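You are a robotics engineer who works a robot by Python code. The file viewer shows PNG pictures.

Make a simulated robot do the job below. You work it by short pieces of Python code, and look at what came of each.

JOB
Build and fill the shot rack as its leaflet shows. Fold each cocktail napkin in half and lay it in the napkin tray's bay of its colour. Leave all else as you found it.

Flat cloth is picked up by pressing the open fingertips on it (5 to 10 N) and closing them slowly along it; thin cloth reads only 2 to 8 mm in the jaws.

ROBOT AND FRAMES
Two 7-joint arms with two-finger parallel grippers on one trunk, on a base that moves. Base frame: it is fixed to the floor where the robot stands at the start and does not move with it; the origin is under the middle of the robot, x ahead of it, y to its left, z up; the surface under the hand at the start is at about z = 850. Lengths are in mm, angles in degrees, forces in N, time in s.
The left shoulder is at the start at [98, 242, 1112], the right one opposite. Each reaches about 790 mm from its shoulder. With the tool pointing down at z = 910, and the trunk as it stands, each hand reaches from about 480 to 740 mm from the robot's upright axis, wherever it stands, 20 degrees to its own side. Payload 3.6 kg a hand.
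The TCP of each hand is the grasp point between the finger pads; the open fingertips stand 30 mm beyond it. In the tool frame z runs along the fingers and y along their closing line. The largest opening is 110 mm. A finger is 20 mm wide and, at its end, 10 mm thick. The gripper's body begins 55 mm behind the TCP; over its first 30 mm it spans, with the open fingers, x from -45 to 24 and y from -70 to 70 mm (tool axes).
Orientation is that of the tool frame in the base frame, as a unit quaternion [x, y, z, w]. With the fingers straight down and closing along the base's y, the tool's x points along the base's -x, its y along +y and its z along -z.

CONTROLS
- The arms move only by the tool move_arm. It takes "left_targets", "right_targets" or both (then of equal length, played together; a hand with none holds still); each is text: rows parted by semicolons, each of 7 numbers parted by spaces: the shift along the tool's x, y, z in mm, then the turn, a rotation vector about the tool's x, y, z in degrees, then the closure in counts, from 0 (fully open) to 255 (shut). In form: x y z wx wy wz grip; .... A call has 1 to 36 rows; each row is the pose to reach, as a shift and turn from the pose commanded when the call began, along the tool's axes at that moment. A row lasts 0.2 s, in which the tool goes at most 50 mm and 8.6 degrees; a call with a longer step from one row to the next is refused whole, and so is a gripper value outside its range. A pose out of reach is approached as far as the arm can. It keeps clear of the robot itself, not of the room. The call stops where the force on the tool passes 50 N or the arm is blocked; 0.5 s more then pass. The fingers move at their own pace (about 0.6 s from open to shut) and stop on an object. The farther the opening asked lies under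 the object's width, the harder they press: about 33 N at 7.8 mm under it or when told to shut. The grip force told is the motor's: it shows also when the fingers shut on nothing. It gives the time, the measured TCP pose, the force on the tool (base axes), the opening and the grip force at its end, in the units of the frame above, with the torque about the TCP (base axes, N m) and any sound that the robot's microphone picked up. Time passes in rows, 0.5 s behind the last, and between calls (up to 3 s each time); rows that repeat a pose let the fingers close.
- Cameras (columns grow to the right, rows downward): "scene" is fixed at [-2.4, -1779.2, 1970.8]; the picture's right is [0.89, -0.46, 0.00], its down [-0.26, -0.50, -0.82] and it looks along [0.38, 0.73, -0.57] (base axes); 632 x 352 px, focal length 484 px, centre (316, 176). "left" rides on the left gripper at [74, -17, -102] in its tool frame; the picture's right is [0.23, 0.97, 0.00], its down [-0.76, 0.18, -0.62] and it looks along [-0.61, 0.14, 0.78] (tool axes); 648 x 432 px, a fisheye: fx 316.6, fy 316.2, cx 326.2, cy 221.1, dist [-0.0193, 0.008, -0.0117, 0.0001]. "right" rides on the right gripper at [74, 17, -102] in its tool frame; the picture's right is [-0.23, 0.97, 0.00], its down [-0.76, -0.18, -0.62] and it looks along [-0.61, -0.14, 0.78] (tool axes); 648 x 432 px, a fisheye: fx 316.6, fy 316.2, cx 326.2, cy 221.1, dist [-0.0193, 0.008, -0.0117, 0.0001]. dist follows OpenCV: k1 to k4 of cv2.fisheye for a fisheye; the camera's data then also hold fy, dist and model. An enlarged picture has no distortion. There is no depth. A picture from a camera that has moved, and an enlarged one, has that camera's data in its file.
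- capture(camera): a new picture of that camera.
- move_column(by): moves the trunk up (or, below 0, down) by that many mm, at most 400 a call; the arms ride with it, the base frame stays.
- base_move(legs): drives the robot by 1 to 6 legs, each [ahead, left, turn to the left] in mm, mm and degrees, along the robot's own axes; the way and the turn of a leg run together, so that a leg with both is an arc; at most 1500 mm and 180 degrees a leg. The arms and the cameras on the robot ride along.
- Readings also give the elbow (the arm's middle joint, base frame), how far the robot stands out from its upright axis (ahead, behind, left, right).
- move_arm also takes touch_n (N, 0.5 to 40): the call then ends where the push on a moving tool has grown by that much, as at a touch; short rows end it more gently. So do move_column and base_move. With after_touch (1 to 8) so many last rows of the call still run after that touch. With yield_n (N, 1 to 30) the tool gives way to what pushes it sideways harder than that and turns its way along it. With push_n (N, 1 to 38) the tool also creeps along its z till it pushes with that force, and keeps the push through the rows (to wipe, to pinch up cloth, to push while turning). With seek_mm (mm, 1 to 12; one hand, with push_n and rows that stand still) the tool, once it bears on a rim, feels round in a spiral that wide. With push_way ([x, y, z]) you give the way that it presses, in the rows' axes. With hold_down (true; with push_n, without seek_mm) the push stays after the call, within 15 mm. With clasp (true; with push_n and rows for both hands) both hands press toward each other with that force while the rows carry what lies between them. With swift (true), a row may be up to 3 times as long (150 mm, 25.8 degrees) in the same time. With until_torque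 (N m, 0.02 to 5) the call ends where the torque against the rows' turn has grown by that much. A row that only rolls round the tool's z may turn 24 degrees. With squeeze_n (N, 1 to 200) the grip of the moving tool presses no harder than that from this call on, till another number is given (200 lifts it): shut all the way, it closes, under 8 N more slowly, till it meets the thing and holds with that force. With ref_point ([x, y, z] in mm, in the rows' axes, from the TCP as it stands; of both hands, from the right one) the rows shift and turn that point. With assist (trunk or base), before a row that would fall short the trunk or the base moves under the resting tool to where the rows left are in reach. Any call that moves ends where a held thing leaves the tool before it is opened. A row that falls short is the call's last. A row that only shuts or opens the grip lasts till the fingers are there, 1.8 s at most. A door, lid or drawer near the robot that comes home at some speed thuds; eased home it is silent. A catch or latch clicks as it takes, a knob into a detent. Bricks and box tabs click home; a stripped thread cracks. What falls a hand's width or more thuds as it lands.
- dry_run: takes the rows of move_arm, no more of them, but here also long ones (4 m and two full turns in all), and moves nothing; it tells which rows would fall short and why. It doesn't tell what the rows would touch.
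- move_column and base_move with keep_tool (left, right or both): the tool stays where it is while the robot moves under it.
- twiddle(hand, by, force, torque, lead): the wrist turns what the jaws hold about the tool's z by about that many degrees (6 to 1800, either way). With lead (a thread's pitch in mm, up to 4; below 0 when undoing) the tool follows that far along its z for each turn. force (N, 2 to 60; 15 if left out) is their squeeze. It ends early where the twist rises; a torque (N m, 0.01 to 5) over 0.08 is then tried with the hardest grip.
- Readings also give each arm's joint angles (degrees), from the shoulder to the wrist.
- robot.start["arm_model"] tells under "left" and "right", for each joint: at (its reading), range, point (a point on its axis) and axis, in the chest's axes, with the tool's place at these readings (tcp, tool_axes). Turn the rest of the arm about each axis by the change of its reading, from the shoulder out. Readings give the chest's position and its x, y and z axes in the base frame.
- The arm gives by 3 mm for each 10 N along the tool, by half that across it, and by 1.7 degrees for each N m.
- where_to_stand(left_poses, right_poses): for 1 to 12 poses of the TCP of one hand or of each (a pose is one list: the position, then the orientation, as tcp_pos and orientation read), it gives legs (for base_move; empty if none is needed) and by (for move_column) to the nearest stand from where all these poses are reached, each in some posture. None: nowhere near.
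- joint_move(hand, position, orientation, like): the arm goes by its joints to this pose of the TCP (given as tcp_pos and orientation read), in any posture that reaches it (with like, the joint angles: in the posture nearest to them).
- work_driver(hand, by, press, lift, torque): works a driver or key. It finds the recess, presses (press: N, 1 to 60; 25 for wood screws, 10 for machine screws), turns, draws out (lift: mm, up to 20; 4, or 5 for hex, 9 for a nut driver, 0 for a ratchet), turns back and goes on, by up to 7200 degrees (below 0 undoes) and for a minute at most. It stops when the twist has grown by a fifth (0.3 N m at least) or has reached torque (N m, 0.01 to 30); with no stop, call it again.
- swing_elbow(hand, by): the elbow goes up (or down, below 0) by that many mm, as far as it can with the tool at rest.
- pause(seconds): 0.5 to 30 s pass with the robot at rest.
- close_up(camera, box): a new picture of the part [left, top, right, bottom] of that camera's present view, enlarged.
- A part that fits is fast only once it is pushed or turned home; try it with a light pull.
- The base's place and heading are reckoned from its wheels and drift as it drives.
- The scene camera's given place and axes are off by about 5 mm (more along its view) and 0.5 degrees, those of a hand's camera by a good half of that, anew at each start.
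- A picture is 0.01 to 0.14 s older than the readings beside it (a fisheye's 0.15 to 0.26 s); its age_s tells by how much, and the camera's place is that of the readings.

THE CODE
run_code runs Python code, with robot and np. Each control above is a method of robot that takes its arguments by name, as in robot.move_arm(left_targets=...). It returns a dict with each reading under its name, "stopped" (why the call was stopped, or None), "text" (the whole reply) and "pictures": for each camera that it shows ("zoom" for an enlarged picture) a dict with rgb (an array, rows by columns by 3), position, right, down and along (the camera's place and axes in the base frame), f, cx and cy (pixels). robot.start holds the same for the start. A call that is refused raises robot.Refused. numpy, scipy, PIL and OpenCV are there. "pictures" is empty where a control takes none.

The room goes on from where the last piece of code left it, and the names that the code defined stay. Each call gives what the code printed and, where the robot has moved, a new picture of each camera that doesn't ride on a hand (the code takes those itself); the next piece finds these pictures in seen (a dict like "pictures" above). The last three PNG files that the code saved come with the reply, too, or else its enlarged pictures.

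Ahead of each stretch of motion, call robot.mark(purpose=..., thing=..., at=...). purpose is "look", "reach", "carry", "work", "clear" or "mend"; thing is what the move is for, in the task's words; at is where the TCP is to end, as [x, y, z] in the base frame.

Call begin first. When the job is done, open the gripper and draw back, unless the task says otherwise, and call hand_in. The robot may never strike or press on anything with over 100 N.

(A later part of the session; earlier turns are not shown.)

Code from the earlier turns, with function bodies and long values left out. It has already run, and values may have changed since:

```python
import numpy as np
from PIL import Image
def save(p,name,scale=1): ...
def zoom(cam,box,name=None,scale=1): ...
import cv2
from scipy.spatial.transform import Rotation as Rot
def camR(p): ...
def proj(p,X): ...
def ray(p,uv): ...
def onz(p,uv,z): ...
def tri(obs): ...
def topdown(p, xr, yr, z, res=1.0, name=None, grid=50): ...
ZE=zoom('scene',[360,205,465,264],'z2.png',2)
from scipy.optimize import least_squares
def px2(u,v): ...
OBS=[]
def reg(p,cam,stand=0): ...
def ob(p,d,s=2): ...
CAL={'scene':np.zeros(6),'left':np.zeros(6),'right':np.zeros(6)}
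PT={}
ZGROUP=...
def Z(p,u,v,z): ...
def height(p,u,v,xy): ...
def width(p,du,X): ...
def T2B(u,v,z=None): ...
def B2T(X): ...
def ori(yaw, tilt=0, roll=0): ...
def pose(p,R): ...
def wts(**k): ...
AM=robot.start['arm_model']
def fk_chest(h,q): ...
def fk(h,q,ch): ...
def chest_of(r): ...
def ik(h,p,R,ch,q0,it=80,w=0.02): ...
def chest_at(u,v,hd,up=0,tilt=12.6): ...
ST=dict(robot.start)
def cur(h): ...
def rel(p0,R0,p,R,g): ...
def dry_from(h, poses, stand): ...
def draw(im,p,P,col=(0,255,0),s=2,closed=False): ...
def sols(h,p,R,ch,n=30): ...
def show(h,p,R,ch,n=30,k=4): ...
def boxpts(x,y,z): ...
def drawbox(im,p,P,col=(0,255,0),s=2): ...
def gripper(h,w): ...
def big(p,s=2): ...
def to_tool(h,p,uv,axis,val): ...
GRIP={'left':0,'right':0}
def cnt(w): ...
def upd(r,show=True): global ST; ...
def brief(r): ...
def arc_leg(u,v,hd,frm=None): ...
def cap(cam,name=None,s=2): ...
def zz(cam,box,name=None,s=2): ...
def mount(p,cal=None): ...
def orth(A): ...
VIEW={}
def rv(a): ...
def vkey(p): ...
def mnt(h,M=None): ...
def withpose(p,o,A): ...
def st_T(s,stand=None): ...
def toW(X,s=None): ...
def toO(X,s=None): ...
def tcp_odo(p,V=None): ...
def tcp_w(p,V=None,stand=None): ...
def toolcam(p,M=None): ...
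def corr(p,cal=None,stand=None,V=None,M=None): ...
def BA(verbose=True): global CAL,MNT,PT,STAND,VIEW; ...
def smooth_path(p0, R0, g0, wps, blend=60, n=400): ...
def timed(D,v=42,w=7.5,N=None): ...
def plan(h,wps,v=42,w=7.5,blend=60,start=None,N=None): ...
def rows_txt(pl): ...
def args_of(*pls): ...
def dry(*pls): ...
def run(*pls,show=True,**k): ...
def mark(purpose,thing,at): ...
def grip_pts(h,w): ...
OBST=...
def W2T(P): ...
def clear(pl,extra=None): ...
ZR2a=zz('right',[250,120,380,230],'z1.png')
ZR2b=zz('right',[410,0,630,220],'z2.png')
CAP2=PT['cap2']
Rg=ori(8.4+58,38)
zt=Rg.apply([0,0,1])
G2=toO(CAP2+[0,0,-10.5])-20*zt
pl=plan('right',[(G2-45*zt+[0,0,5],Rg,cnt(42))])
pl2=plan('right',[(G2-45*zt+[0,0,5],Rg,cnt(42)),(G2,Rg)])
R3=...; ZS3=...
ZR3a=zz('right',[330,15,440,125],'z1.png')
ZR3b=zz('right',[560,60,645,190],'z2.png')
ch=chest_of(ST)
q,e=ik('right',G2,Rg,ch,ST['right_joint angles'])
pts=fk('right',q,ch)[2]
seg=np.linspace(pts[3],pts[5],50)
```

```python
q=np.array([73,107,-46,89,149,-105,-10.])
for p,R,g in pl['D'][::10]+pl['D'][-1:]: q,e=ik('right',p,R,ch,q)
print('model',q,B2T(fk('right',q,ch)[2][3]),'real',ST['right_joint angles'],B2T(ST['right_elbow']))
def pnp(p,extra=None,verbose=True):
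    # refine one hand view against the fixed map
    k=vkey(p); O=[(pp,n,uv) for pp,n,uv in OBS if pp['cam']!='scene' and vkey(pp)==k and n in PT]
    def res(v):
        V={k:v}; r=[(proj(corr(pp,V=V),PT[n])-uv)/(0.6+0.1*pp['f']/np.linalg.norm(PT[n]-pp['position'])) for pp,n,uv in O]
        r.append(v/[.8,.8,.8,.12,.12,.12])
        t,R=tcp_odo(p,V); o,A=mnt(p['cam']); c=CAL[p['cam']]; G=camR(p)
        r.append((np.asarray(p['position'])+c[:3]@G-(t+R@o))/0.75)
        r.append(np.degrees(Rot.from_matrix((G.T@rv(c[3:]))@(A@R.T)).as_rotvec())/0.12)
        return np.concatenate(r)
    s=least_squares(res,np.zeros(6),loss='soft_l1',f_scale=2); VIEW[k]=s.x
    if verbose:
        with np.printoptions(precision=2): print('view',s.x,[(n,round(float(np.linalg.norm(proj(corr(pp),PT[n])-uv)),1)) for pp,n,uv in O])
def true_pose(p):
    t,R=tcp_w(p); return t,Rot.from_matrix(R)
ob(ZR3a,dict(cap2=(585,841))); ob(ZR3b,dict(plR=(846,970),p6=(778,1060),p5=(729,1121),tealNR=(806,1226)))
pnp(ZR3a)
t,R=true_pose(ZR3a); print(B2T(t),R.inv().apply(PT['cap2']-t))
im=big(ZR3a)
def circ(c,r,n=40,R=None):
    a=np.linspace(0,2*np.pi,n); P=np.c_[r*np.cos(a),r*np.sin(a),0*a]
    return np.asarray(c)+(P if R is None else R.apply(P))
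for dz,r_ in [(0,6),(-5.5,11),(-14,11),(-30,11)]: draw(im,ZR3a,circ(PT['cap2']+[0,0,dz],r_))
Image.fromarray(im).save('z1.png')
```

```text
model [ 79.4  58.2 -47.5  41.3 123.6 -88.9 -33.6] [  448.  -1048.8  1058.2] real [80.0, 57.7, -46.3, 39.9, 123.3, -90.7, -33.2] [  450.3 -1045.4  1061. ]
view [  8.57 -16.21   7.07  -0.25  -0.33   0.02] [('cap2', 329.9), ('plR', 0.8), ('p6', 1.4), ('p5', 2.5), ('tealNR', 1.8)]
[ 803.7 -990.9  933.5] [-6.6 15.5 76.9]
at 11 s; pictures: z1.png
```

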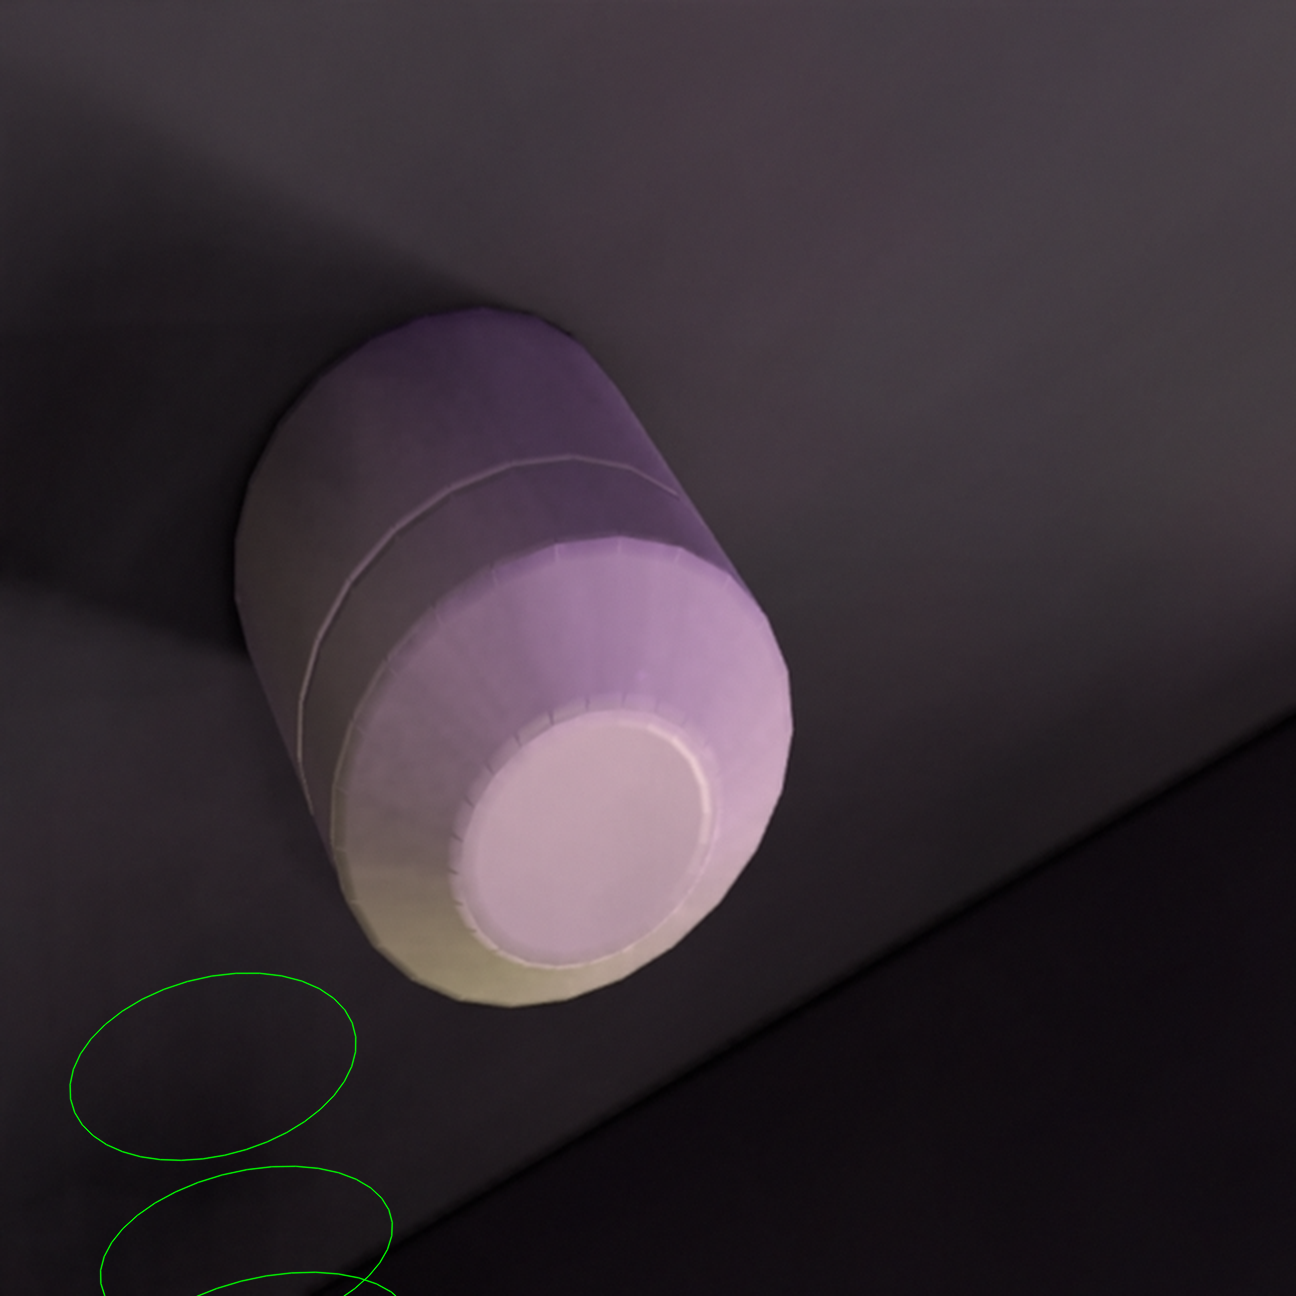

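```python
OBS[:]=[o for o in OBS if o[0] is not ZR3a and o[0] is not ZR3b]; VIEW.pop(vkey(ZR3a),None)
print('scene: near rim of cap foot',B2T(Z(ZS3,578,589,847)),'before',B2T(Z(ZE,878,296,847)))
print('hand: cap top',B2T(Z(ZR3a,585,841,876.9)),'box corner',B2T(Z(R3,958,131,847)),'table corner',B2T(Z(R3,205,308,847)),'plR',B2T(Z(ZR3b,846,970,866.4)))
print({k:v for k,v in R3.items() if k!='rgb'}); print(corr(R3)['position'],B2T(corr(R3)['position']))
R3b=cap('right'); im=big(R3b)
for dz,r_ in [(0,6),(-5.5,11),(-14,11),(-30,11)]: draw(im,R3b,circ(PT['cap2']+[0,0,dz],r_))
b=OBST['box']; drawbox(im,R3b,np.array([T2B(*x) for x in boxpts(*b)]),(255,255,0))
draw(im,R3b,circ(PT['plR'],4.6)); draw(im,R3b,circ(PT['p6'],12))
Image.fromarray(im).save('z1.png')
ZS3b=zz('scene',[380,190,485,249]); im=big(ZS3b)
for dz,r_ in [(0,6),(-5.5,11),(-14,11),(-30,11)]: draw(im,ZS3b,circ(PT['cap2']+[0,0,dz],r_))
t,R=true_pose(R3b)
for k,P in gripper('right',42).items(): drawbox(im,ZS3b,R.apply(P)+t,(255,255,0))
Image.fromarray(im).save('z2.png')
```

```text
scene: near rim of cap foot [ 758.6 -970.7  847. ] before [ 809.5 -946.2  847. ]
hand: cap top [ 761.4 -963.5  876.9] box corner [ 725.3 -897.9  847. ] table corner [  937.2 -1043.1   847. ] plR [ 630.2 -821.7  866.4]
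{'position': array([ 869.4, -946.2,  961.7]), 'right': array([-0.8,  0.6,  0.1]), 'down': array([0.3, 0.1, 1. ]), 'along': array([ 0.5,  0.8, -0.2]), 'f': 316.6, 'cx': 326.2, 'cy': 221.1, 'fy': 316.2, 'dist': array([-0.,  0., -0.,  0.]), 'model': 'fisheye', 'age_s': 0.193, 'cam': 'right', 'stand': 1, 'tcp': (array([ 932.2, -844.1,  926.4]), Rotation.from_matrix(array([[-0.3, -0.9,  0.2],
                            [-0.7,  0.4,  0.6],
                            [-0.6,  0. , -0.8]])))}
[ 867.6 -950.   961. ] [  719.5 -1066.5   961. ]
at 11 s; pictures: z1.png, z2.png
```

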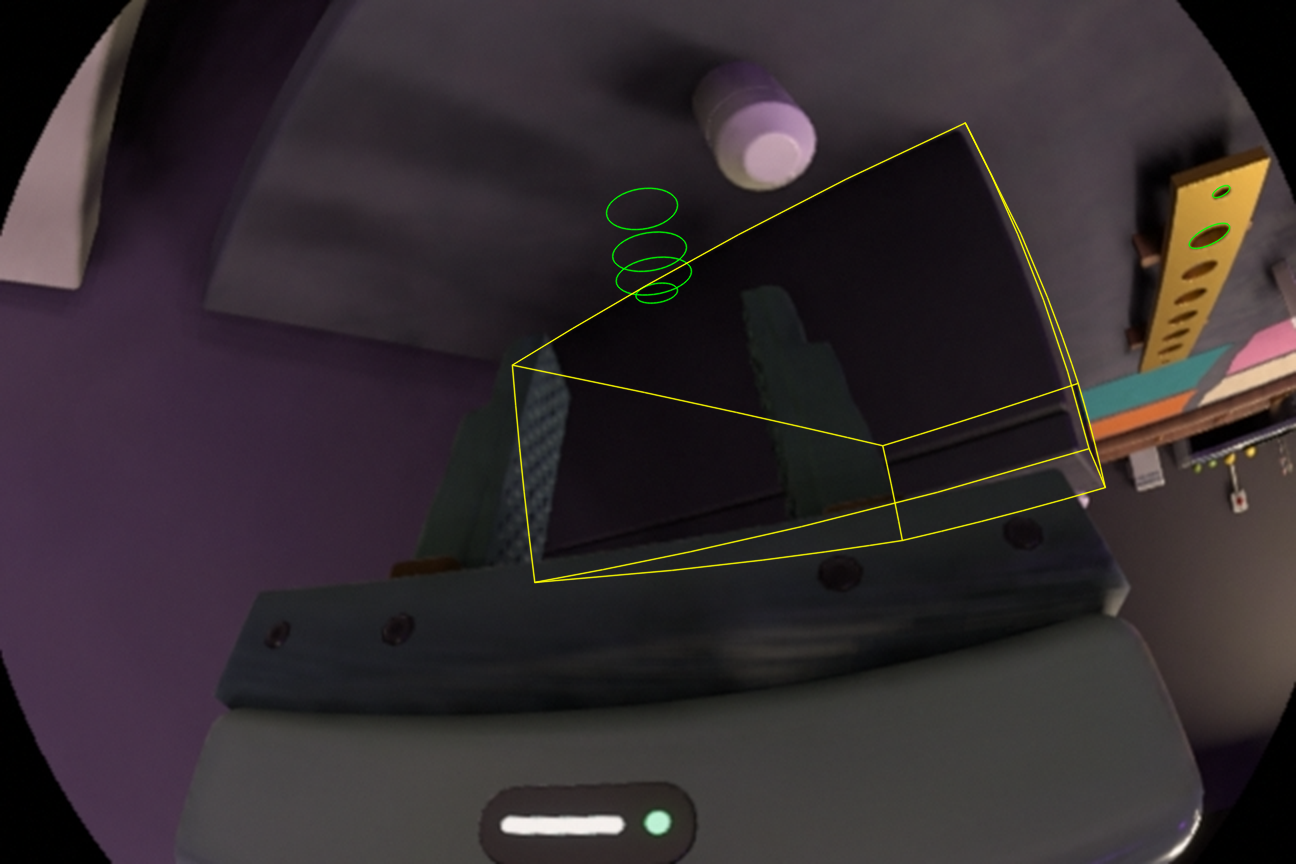

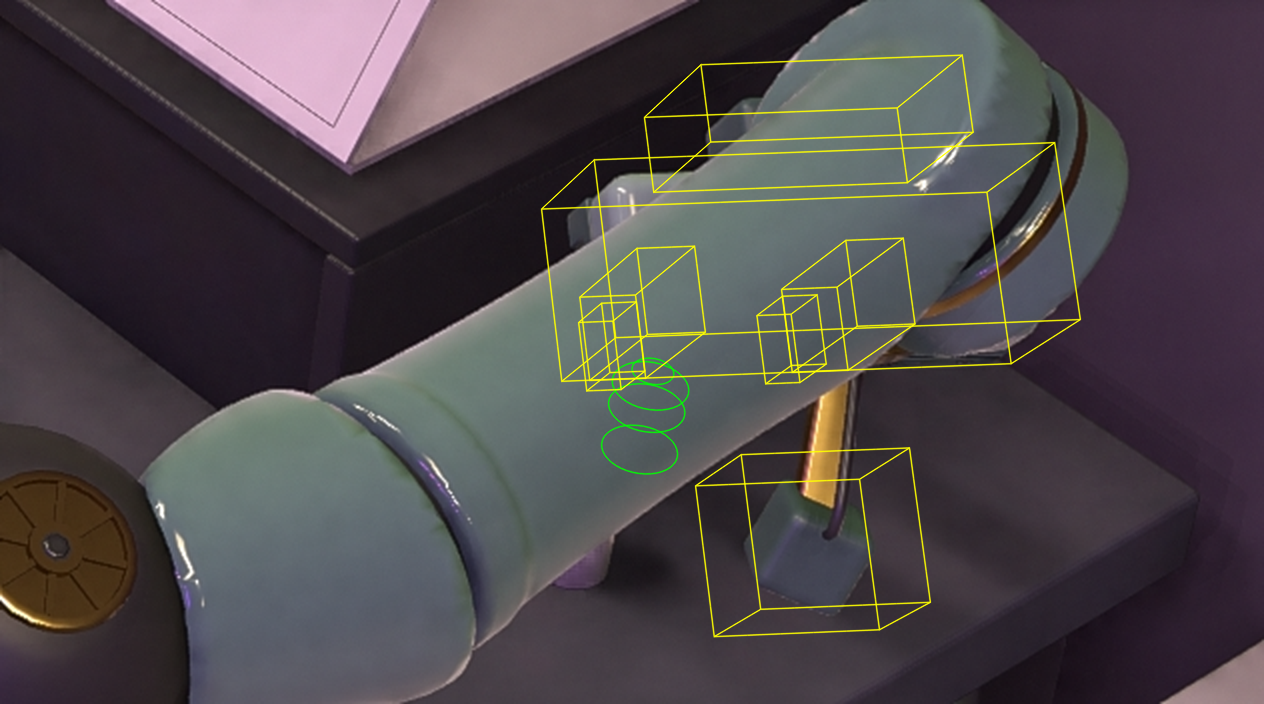

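```python
ob(ZR3b,dict(plR=(846,970),p6=(778,1060),p5=(729,1121),tealNR=(806,1226))); pnp(ZR3a)
ZR3c=zz('right',[330,15,440,125])
C2=Z(ZR3c,585,841,876.9); print(B2T(C2))
im=big(ZR3c)
for dz,r_ in [(0,6),(-5.5,11),(-14,11),(-30,11)]: draw(im,ZR3c,circ(C2+[0,0,dz],r_))
Image.fromarray(im).save('z1.png')
im=big(ZS3b); draw(im,ZS3b,circ(C2+[0,0,-30],11)); Image.fromarray(im[450:704,400:800]).resize((1200,762)).save('z2.png')
def odo_start(p):
    t,R=tcp_odo(p); return t,Rot.from_matrix(R)
Rg=ori(8.4+58,38); zt=Rg.apply([0,0,1]); G2=toO(C2+[0,0,-10.5])-20*zt
q,e=ik('right',G2,Rg,ch,ST['right_joint angles']); pts=fk('right',q,ch)[2]; print(q,B2T(pts[3]),B2T(pts[5]))
seg=np.r_[np.linspace(pts[3],pts[5],50),np.linspace(pts[1],pts[3],50)]; print(np.linalg.norm(seg-toO(PT['cY']),axis=1).min(),np.linalg.norm(seg-toO(PT['tipR']),axis=1).min())
```

```text
view [-0.01 -0.25 -0.56 -0.1  -0.07 -0.14] [('plR', 1.0), ('p6', 0.3), ('p5', 0.5), ('tealNR', 0.9)]
[ 761.2 -964.5  876.9]
[ 62.8  68.1 -44.7  60.7 125.8 -76.7 -32.5] [  405.9 -1097.9  1041.2] [  693.9 -1071.7  1031.8]
141.918078393027 135.9164059720361
at 11 s; pictures: z1.png, z2.png
```

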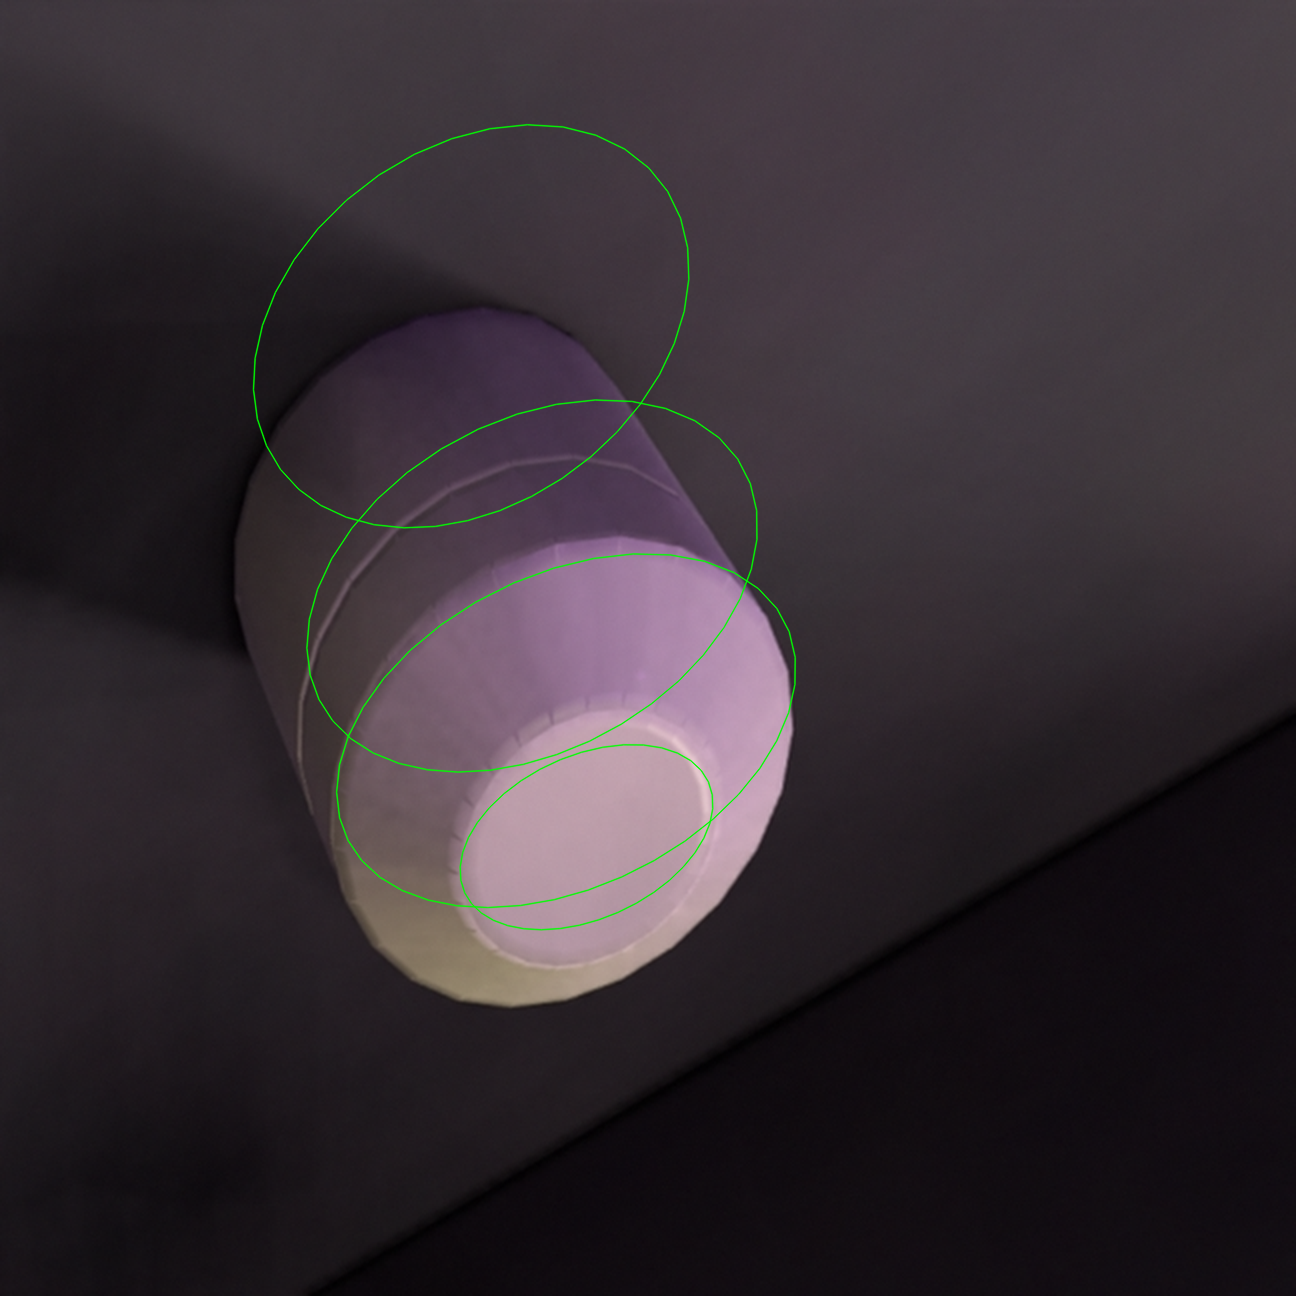

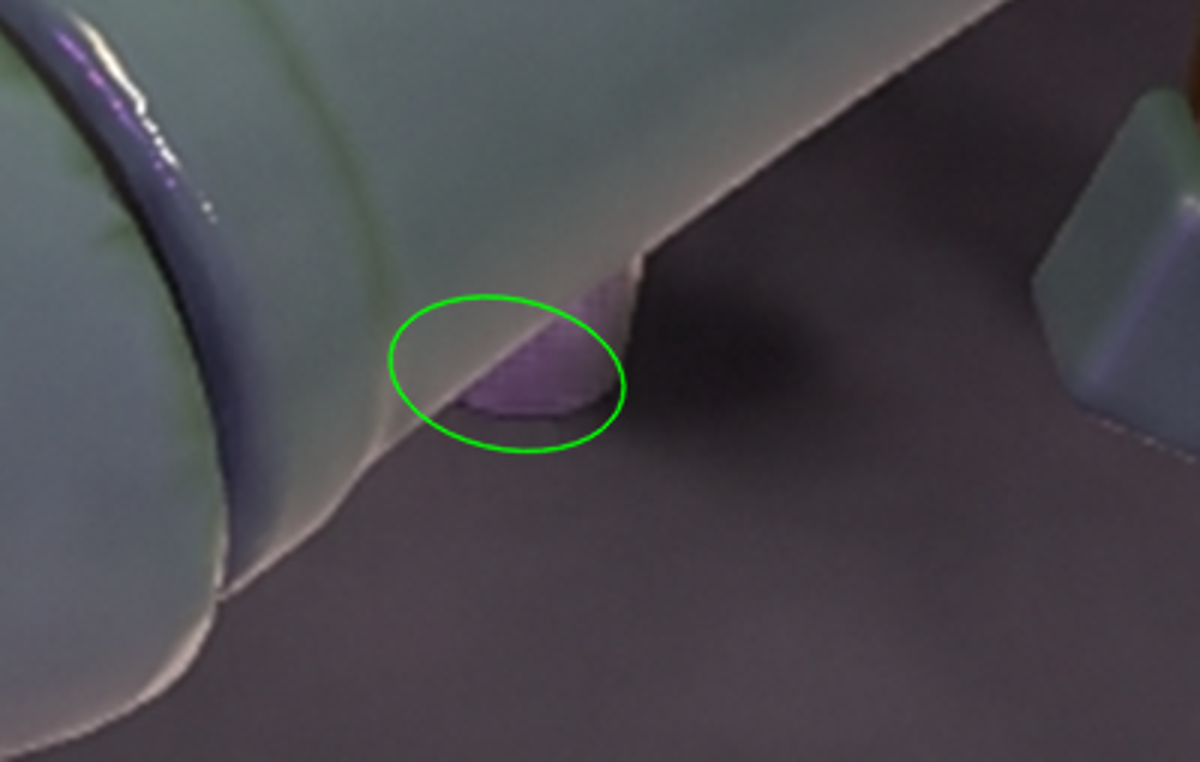

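```python
r=upd(robot.pause(seconds=0.5))
R4=cap('right','r.png')
```

```text
t 11.1 stopped None
 left T[ 399.5 -609.6 1117.6] yaw 24.0 tilt -0.1 roll 0.1 F[0.3 0.1 0. ] w 109.9 gf 0.1 q [ 136    0  -90   85  -94  113 -131]
 right T[ 798.9 -971.   926.7] yaw 57.6 tilt 38.0 roll 0.5 F[ 0.5 -0.1  0.1] w 41.5 gf 0.1 q [ 80  58 -46  40 123 -91 -33]
at 11 s; pictures: scene, r.png
```

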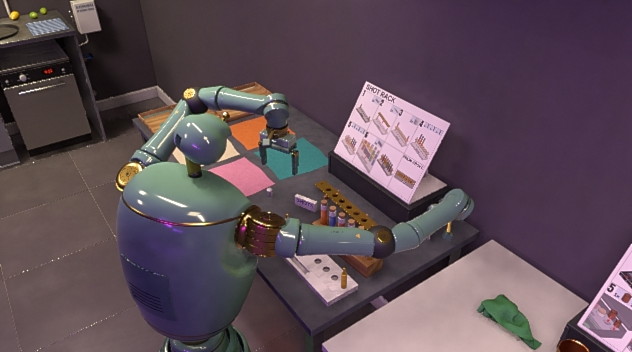

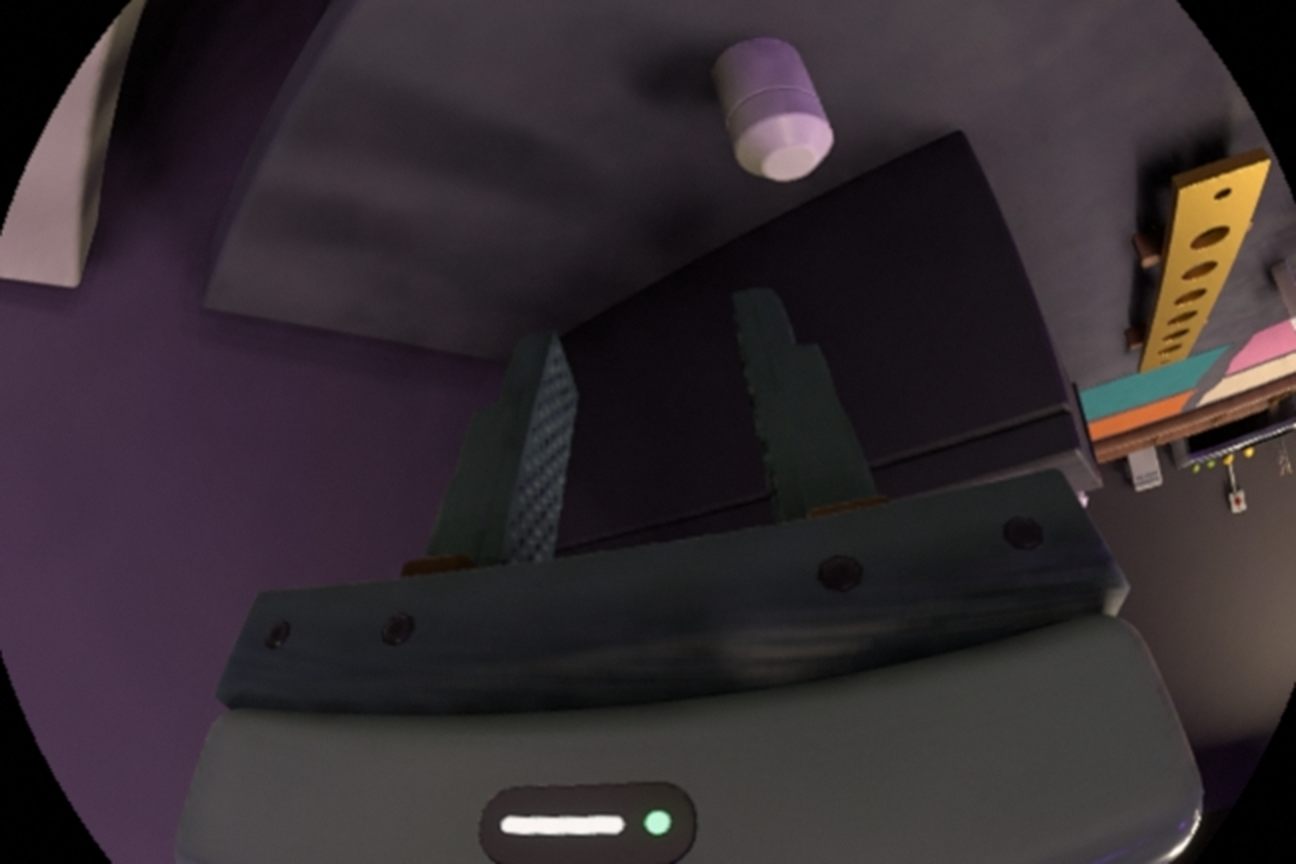

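```python
ZR4a=zz('right',[335,5,445,115]); ZR4b=zz('right',[560,60,645,190],'z2.png')
def gray(p): return cv2.GaussianBlur(np.asarray(p['rgb']).astype(np.float32),(0,0),0.8)
C2=Z(R4,791,163,876.9); print(B2T(C2))
im=big(ZR4a)
for dz,r_ in [(0,6),(-5.5,11),(-14,11),(-30,11)]: draw(im,ZR4a,circ(C2+[0,0,dz],r_))
Image.fromarray(im).save('z1.png')
```

```text
[ 759.7 -958.5  876.9]
at 11 s; pictures: z2.png, z1.png
```

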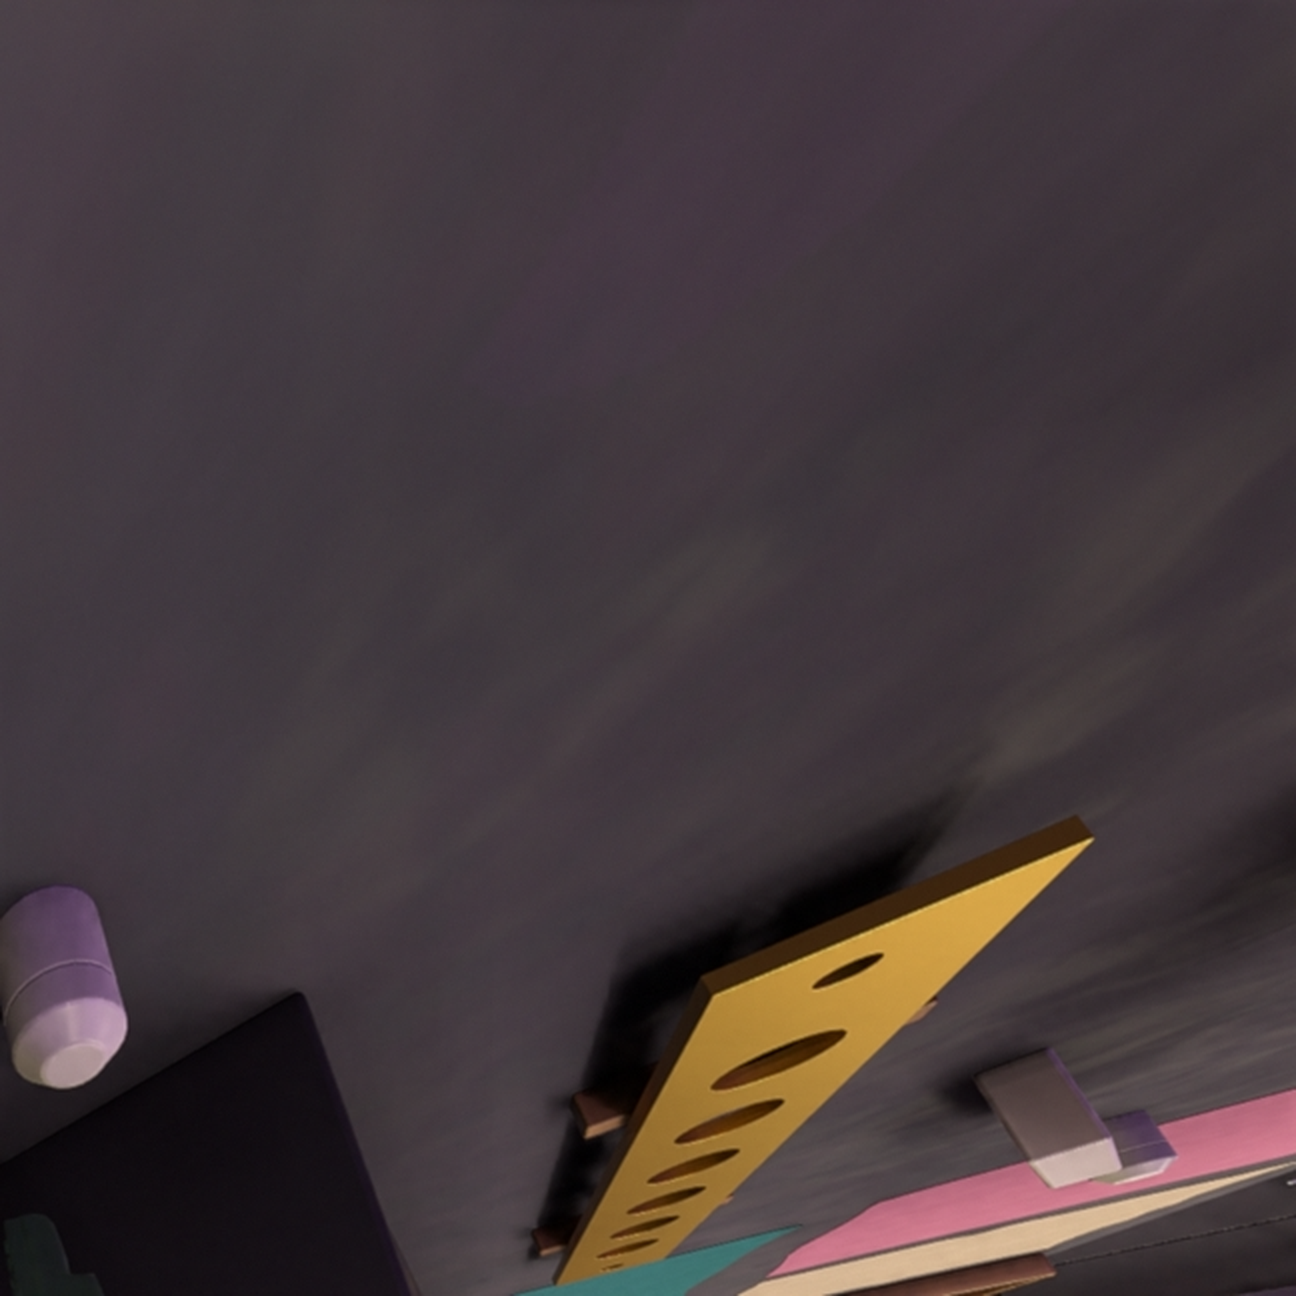

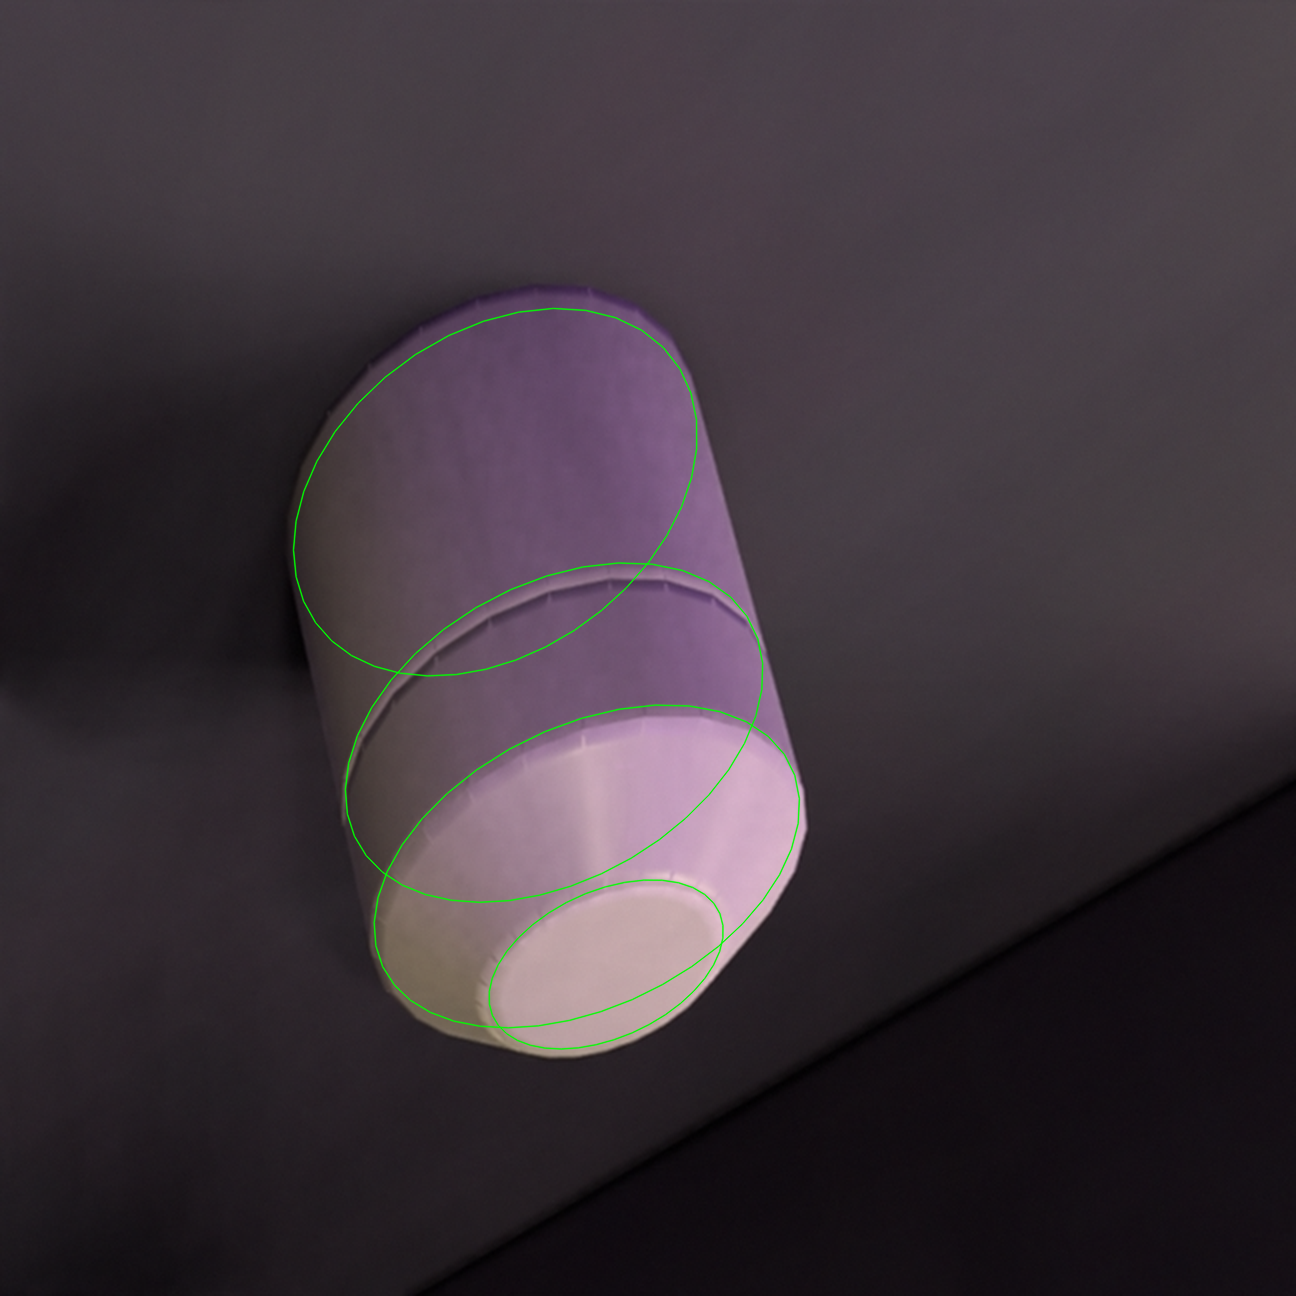

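```python
ob(ZR4b,dict(plR=(848,971),p6=(779.5,1060.5),p5=(730,1121.5),tealNR=(804,1226))); pnp(ZR4b)
C2=Z(ZR4a,604,969,877.3); print(B2T(C2))
Rg=ori(8.4+58,38); zt=Rg.apply([0,0,1]); G2=toO(np.r_[C2[:2],867])-20*zt
pl=plan('right',[(G2+[0,0,38],Rg,cnt(44)),(G2,Rg)],v=22,blend=14,start=odo_start(ZR4b)); clear(pl)
print([B2T(r_[0]) for r_ in pl['rows']])
if dry(pl):
    mark('reach','far cap of the shot rack',G2)
    r=run(pl); print('elbow',B2T(r['right_elbow']),B2T(G2))
    R5=cap('right','r.png')
```

```text
view [ 0.21 -0.32 -0.91 -0.04 -0.07  0.03] [('plR', 1.1), ('p6', 0.5), ('p5', 0.5), ('tealNR', 0.2)]
[ 759.3 -960.6  877.3]
room {'table': 4, 'box': 30, 'leaflet': 67, 'tubes': 151, 'postL': 408, 'postR': 267, 'white': 46}
[array([ 790.9, -970.9,  924.9]), array([ 774.4, -969.8,  923. ]), array([ 758.8, -968.9,  918.7]), array([ 754.2, -968.6,  903.5]), array([ 754.2, -968.6,  887.9]), array([ 754.2, -968.6,  882.8])]
dry (6 rows): every row is in reach
t 12.9 stopped None
 left T[ 399.4 -609.6 1117.7] yaw 24.0 tilt -0.1 roll 0.1 F[0.2 0.3 0.6] w 109.9 gf 0.1 q [ 136    0  -90   85  -94  113 -131]
 right T[ 753.2 -967.1  881.8] yaw 57.8 tilt 37.9 roll -0.4 F[ 0.4 -0.7  0. ] w 43.6 gf 0.1 q [ 62  69 -45  63 125 -75 -31]
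 right joints allow a turn about the tool's z of: [210.0, -140.0]
elbow [  400.5 -1098.1  1040.4] [ 754.2 -968.6  882.8]
at 13 s; pictures: scene, r.png
```

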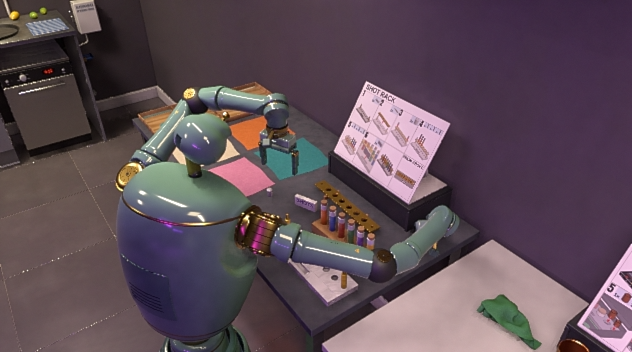

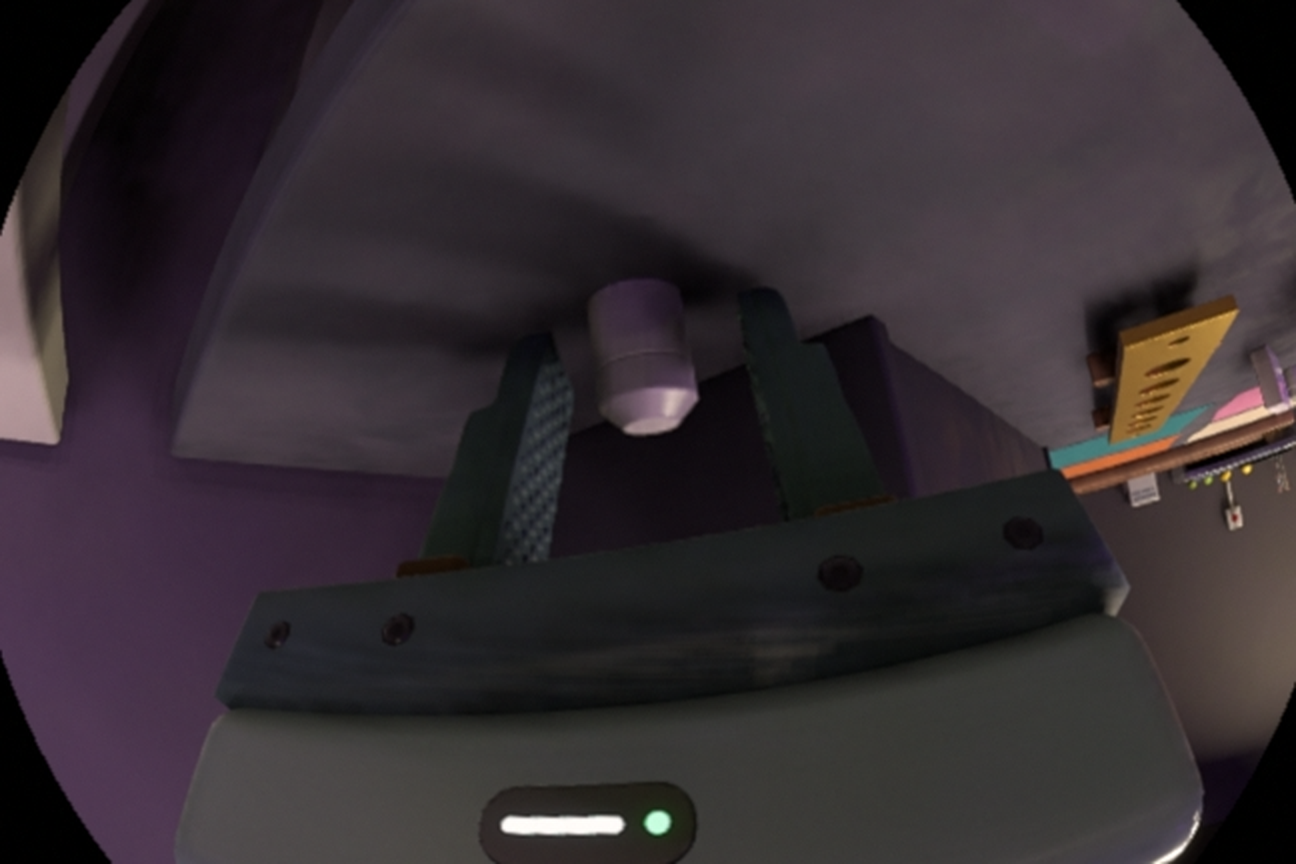

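```python
def grip(h,g,show=True,**k):
    r=robot.move_arm(**{h+'_targets':'0 0 0 0 0 0 %d'%g},**k); GRIP[h]=g; return upd(r,show)
r=grip('right',255)
if 17<r['right_grip_width']<25:
    p0,R0_=cur('right'); W=T2B(388,-1078,1065)
    pl=plan('right',[(p0+[-8,-14,80],R0_),(T2B(620,-1040,1040),ori(8.4+70,38)),(W,ori(8.4+90,38))]); clear(pl)
    if dry(pl):
        mark('carry','far cap of the shot rack',W)
        r=run(pl); print('elbow',B2T(r['right_elbow']))
        R6=cap('right','r.png')
```

```text
t 13.9 stopped None
 left T[ 399.4 -609.6 1117.6] yaw 24.0 tilt -0.1 roll 0.1 F[0.5 0.2 0.1] w 109.9 gf 0.1 q [ 136    0  -90   85  -94  113 -131]
 right T[ 752.9 -966.7  882.3] yaw 57.9 tilt 38.0 roll -0.3 F[ 0.5 -0.4 -0.3] w 20.8 gf 33.0 q [ 62  69 -45  63 125 -75 -31]
 right joints allow a turn about the tool's z of: [210.0, -140.0]
room {'table': 4, 'box': 40, 'leaflet': 77, 'tubes': 75, 'postL': 376, 'postR': 114, 'white': 46}
dry (13 rows): right hand would fall short: row 10, 11, 12, 13 (row 10: joint 5 at its end (1 is at the shoulder); short by 26.0 mm and 2.0 degrees; another posture of the arm reaches the last pose; with assist the robot looks for a place from which the rows are in reach)
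at 14 s; pictures: scene
```

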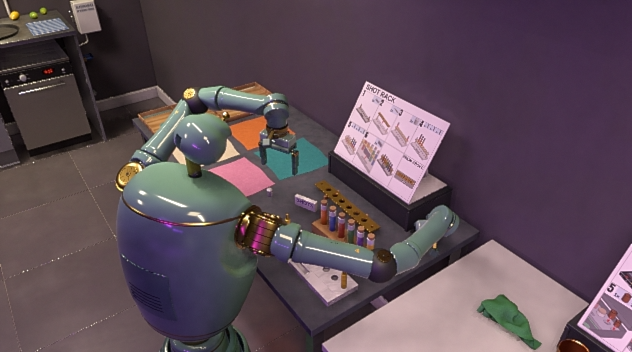

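```python
def track(h,q,seq,ch,n=12):
    q=np.array(q,float); out=[]; rg=np.array(AM[h]['range'])
    for (p,R) in seq:
        p0,R0_,_,_=fk(h,q,ch); R0_=Rot.from_matrix(R0_); mn=1e9; em=0
        for t in np.linspace(0,1,n+1)[1:]:
            q,e=ik(h,p0*(1-t)+np.asarray(p)*t,R0_*Rot.from_rotvec(t*(R0_.inv()*R).as_rotvec()),ch,q,30); em=max(em,e); mn=min(mn,np.minimum(q-rg[:,0],rg[:,1]-q).min())
        out.append((q.copy(),round(em,1),round(mn),B2T(fk(h,q,ch)[2][3])))
    return out
chA=chest_at(0,-830,8.4)
for a in (20,40,60,75,90,110,130):
    R=ori(8.4+a,38); zt=R.apply([0,0,1]); g=np.r_[PT['tipR'][:2],946]-20*zt
    S=[q for q in sols('right',g,R,chA,25)]
    S1=[q for q in S if q[5]<0][:1]; S2=[q for q in S if q[5]>0][:1]
    print(a,[(q.round(0),B2T(fk('right',q,chA)[2][3]).round(0)) for q in S1+S2])
```

```text
20 []
40 []
60 []
75 [(array([  39.,   48.,  -14.,  143.,  122., -113.,   28.]), array([  221., -1299.,   933.])), (array([-15., 129.,  17., 143., -64.,  20., 146.]), array([  221., -1310.,  1277.]))]
90 [(array([  39.,   32.,   -7.,  135.,  146., -145.,   34.]), array([  245., -1233.,   886.])), (array([-28., 120.,  32., 135., -62.,  41., 121.]), array([  231., -1333.,  1227.]))]
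110 [(array([  58.,   53.,  -36.,  126.,  142., -111.,   -9.]), array([  262., -1311.,   989.])), (array([ 129.,   62., -121.,  126.,  -67.,   65.,   98.]), array([  260., -1335.,  1174.]))]
130 [(array([ 128.,   53., -121.,  117.,  160.,  -78.,  -63.]), array([  295., -1306.,  1187.])), (array([ 95.,  57., -81., 117., -86.,  98.,  79.]), array([  295., -1317.,  1091.]))]
at 14 s; pictures: none, as the robot has not moved
```

```python
p0,R0_=cur('right')
for a,W,T in [(110,T2B(410,-1078,1050),38),(115,T2B(430,-1090,1030),38),(100,T2B(450,-1100,1020),38),(110,T2B(470,-1120,1000),38)]:
    R=ori(8.4+a,T)
    o=track('right',ST['right_joint angles'],[(p0+[-8,-14,80],R0_),(T2B(620,-1060,1020),ori(8.4+75,38)),(W,R)],ch); print(a,B2T(W)); print('  B',o[-1])
    q=o[-1][0]; em=0
    for t in np.linspace(0,1,12):
        c_=chest_at(0,-702-128*t,32.1-23.7*t); q,e=ik('right',W,R,c_,q); em=max(em,e)
    print('  A',q.round(0),round(em,1),B2T(fk('right',q,chA)[2][3]))
    Rp=ori(8.4+112,38); g=np.r_[PT['tipR'][:2],946]-20*Rp.apply([0,0,1])
    for x in track('right',q,[(g+[0,0,35],Rp),(g,Rp)],chA): print('  ',x)
    pl=plan('right',[(p0+[-8,-14,80],R0_),(T2B(620,-1060,1020),ori(8.4+75,38)),(W,R)]); clear(pl); dry(pl)
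```

```text
110 [  410. -1078.  1050.]
  B (array([  95.4,  121.7,  -67.4,  112.8,  163. , -119.3,  -49.7]), np.float64(70.8), 1, array([  170.8, -1199.2,  1140.9]))
  A [  91.   70.  -60.  115.  163. -110.  -24.] 72.4 [  232.5 -1356.1  1100.9]
   (array([ 84.7,  61.6, -61.9, 124.6, 148. , -95.9, -20.8]), np.float64(0.0), 2, array([  268.9, -1333.6,  1072.9]))
   (array([ 79.3,  62. , -62.8, 125. , 142.2, -92.6, -24.8]), np.float64(0.0), 16, array([  262.7, -1334.7,  1057.6]))
room {'table': 4, 'box': 40, 'leaflet': 78, 'tubes': 79, 'postL': 379, 'postR': 108, 'white': 46}
dry (13 rows): right hand would fall short: row 9, 10, 11, 12, 13 (row 9: joint 5 at its end (1 is at the shoulder); short by 17.0 mm and 3.0 degrees; another posture of the arm reaches the last pose; with assist the robot looks for a place from which the rows are in reach)
115 [  430. -1090.  1030.]
  B (array([  86.4,  122.5,  -71. ,  109.3,  163. , -112.3,  -64.3]), np.float64(55.9), 1, array([  172.3, -1196.7,  1161.5]))
  A [  91.   68.  -63.  109.  163. -113.  -31.] 57.7 [  243.9 -1350.3  1096.3]
   (array([ 86.3,  62. , -63.8, 124.6, 148.1, -94.9, -21.7]), np.float64(0.0), 2, array([  268.3, -1334.6,  1077.1]))
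   (array([ 80.9,  62.4, -64.8, 125. , 142.3, -91.5, -25.6]), np.float64(0.0), 16, array([  262.7, -1335.6,  1062. ]))
room {'table': 4, 'box': 40, 'leaflet': 78, 'tubes': 83, 'postL': 388, 'postR': 105, 'white': 46}
dry (13 rows): right hand would fall short: row 9, 10, 11, 12, 13 (row 9: joint 5 at its end (1 is at the shoulder); short by 21.0 mm and 4.0 degrees; another posture of the arm reaches the last pose; with assist the robot looks for a place from which the rows are in reach)
100 [  450. -1100.  1020.]
  B (array([  94.4,  120.2,  -75. ,  102.9,  163. , -112.3,  -53.4]), np.float64(38.5), 1, array([  180.1, -1199.7,  1138.3]))
  A [ 140.   69. -125.  108.  163.  -86.  -47.] 40.3 [  217.1 -1355.1  1179.4]
   (array([ 135.6,   60.7, -122.1,  124.6,  155.9,  -70.1,  -47.2]), np.float64(0.0), 2, array([  256.4, -1331.3,  1194.5]))
   (array([ 130.9,   60.5, -123.7,  125. ,  150.4,  -65.3,  -50.2]), np.float64(0.0), 9, array([  263.4, -1330.9,  1181.2]))
room {'table': 4, 'box': 40, 'leaflet': 78, 'tubes': 87, 'postL': 398, 'postR': 112, 'white': 46}
dry (12 rows): right hand would fall short: row 9, 10, 11, 12 (row 9: joint 5 at its end (1 is at the shoulder); short by 5.0 mm and 1.0 degrees; another posture of the arm reaches the last pose; with assist the robot looks for a place from which the rows are in reach)
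110 [  470. -1120.  1000.]
  B (array([  91.6,  114.3,  -76.8,   94.8,  163. , -117.2,  -63.7]), np.float64(41.9), 1, array([  213.6, -1198.4,  1138.2]))
  A [  81.   64.  -54.   98.  161. -121.  -31.] 43.2 [  255.4 -1341.1  1068.7]
   (array([  77.6,   59.3,  -53.2,  124.6,  148.1, -101.2,  -16.4]), np.float64(0.0), 4, array([  271.6, -1328. ,  1052.6]))
   (array([ 71.7,  59.7, -53.5, 125. , 142.2, -98.2, -20.5]), np.float64(0.0), 16, array([  263.3, -1329. ,  1036.1]))
room {'table': 4, 'box': 40, 'leaflet': 78, 'tubes': 97, 'postL': 406, 'postR': 129, 'white': 46}
dry (12 rows): right hand would fall short: row 9, 10, 11, 12 (row 9: joint 5 at its end (1 is at the shoulder); short by 27.0 mm and 6.0 degrees; another posture of the arm reaches the last pose; with assist the robot looks for a place from which the rows are in reach)
at 14 s; pictures: scene
```

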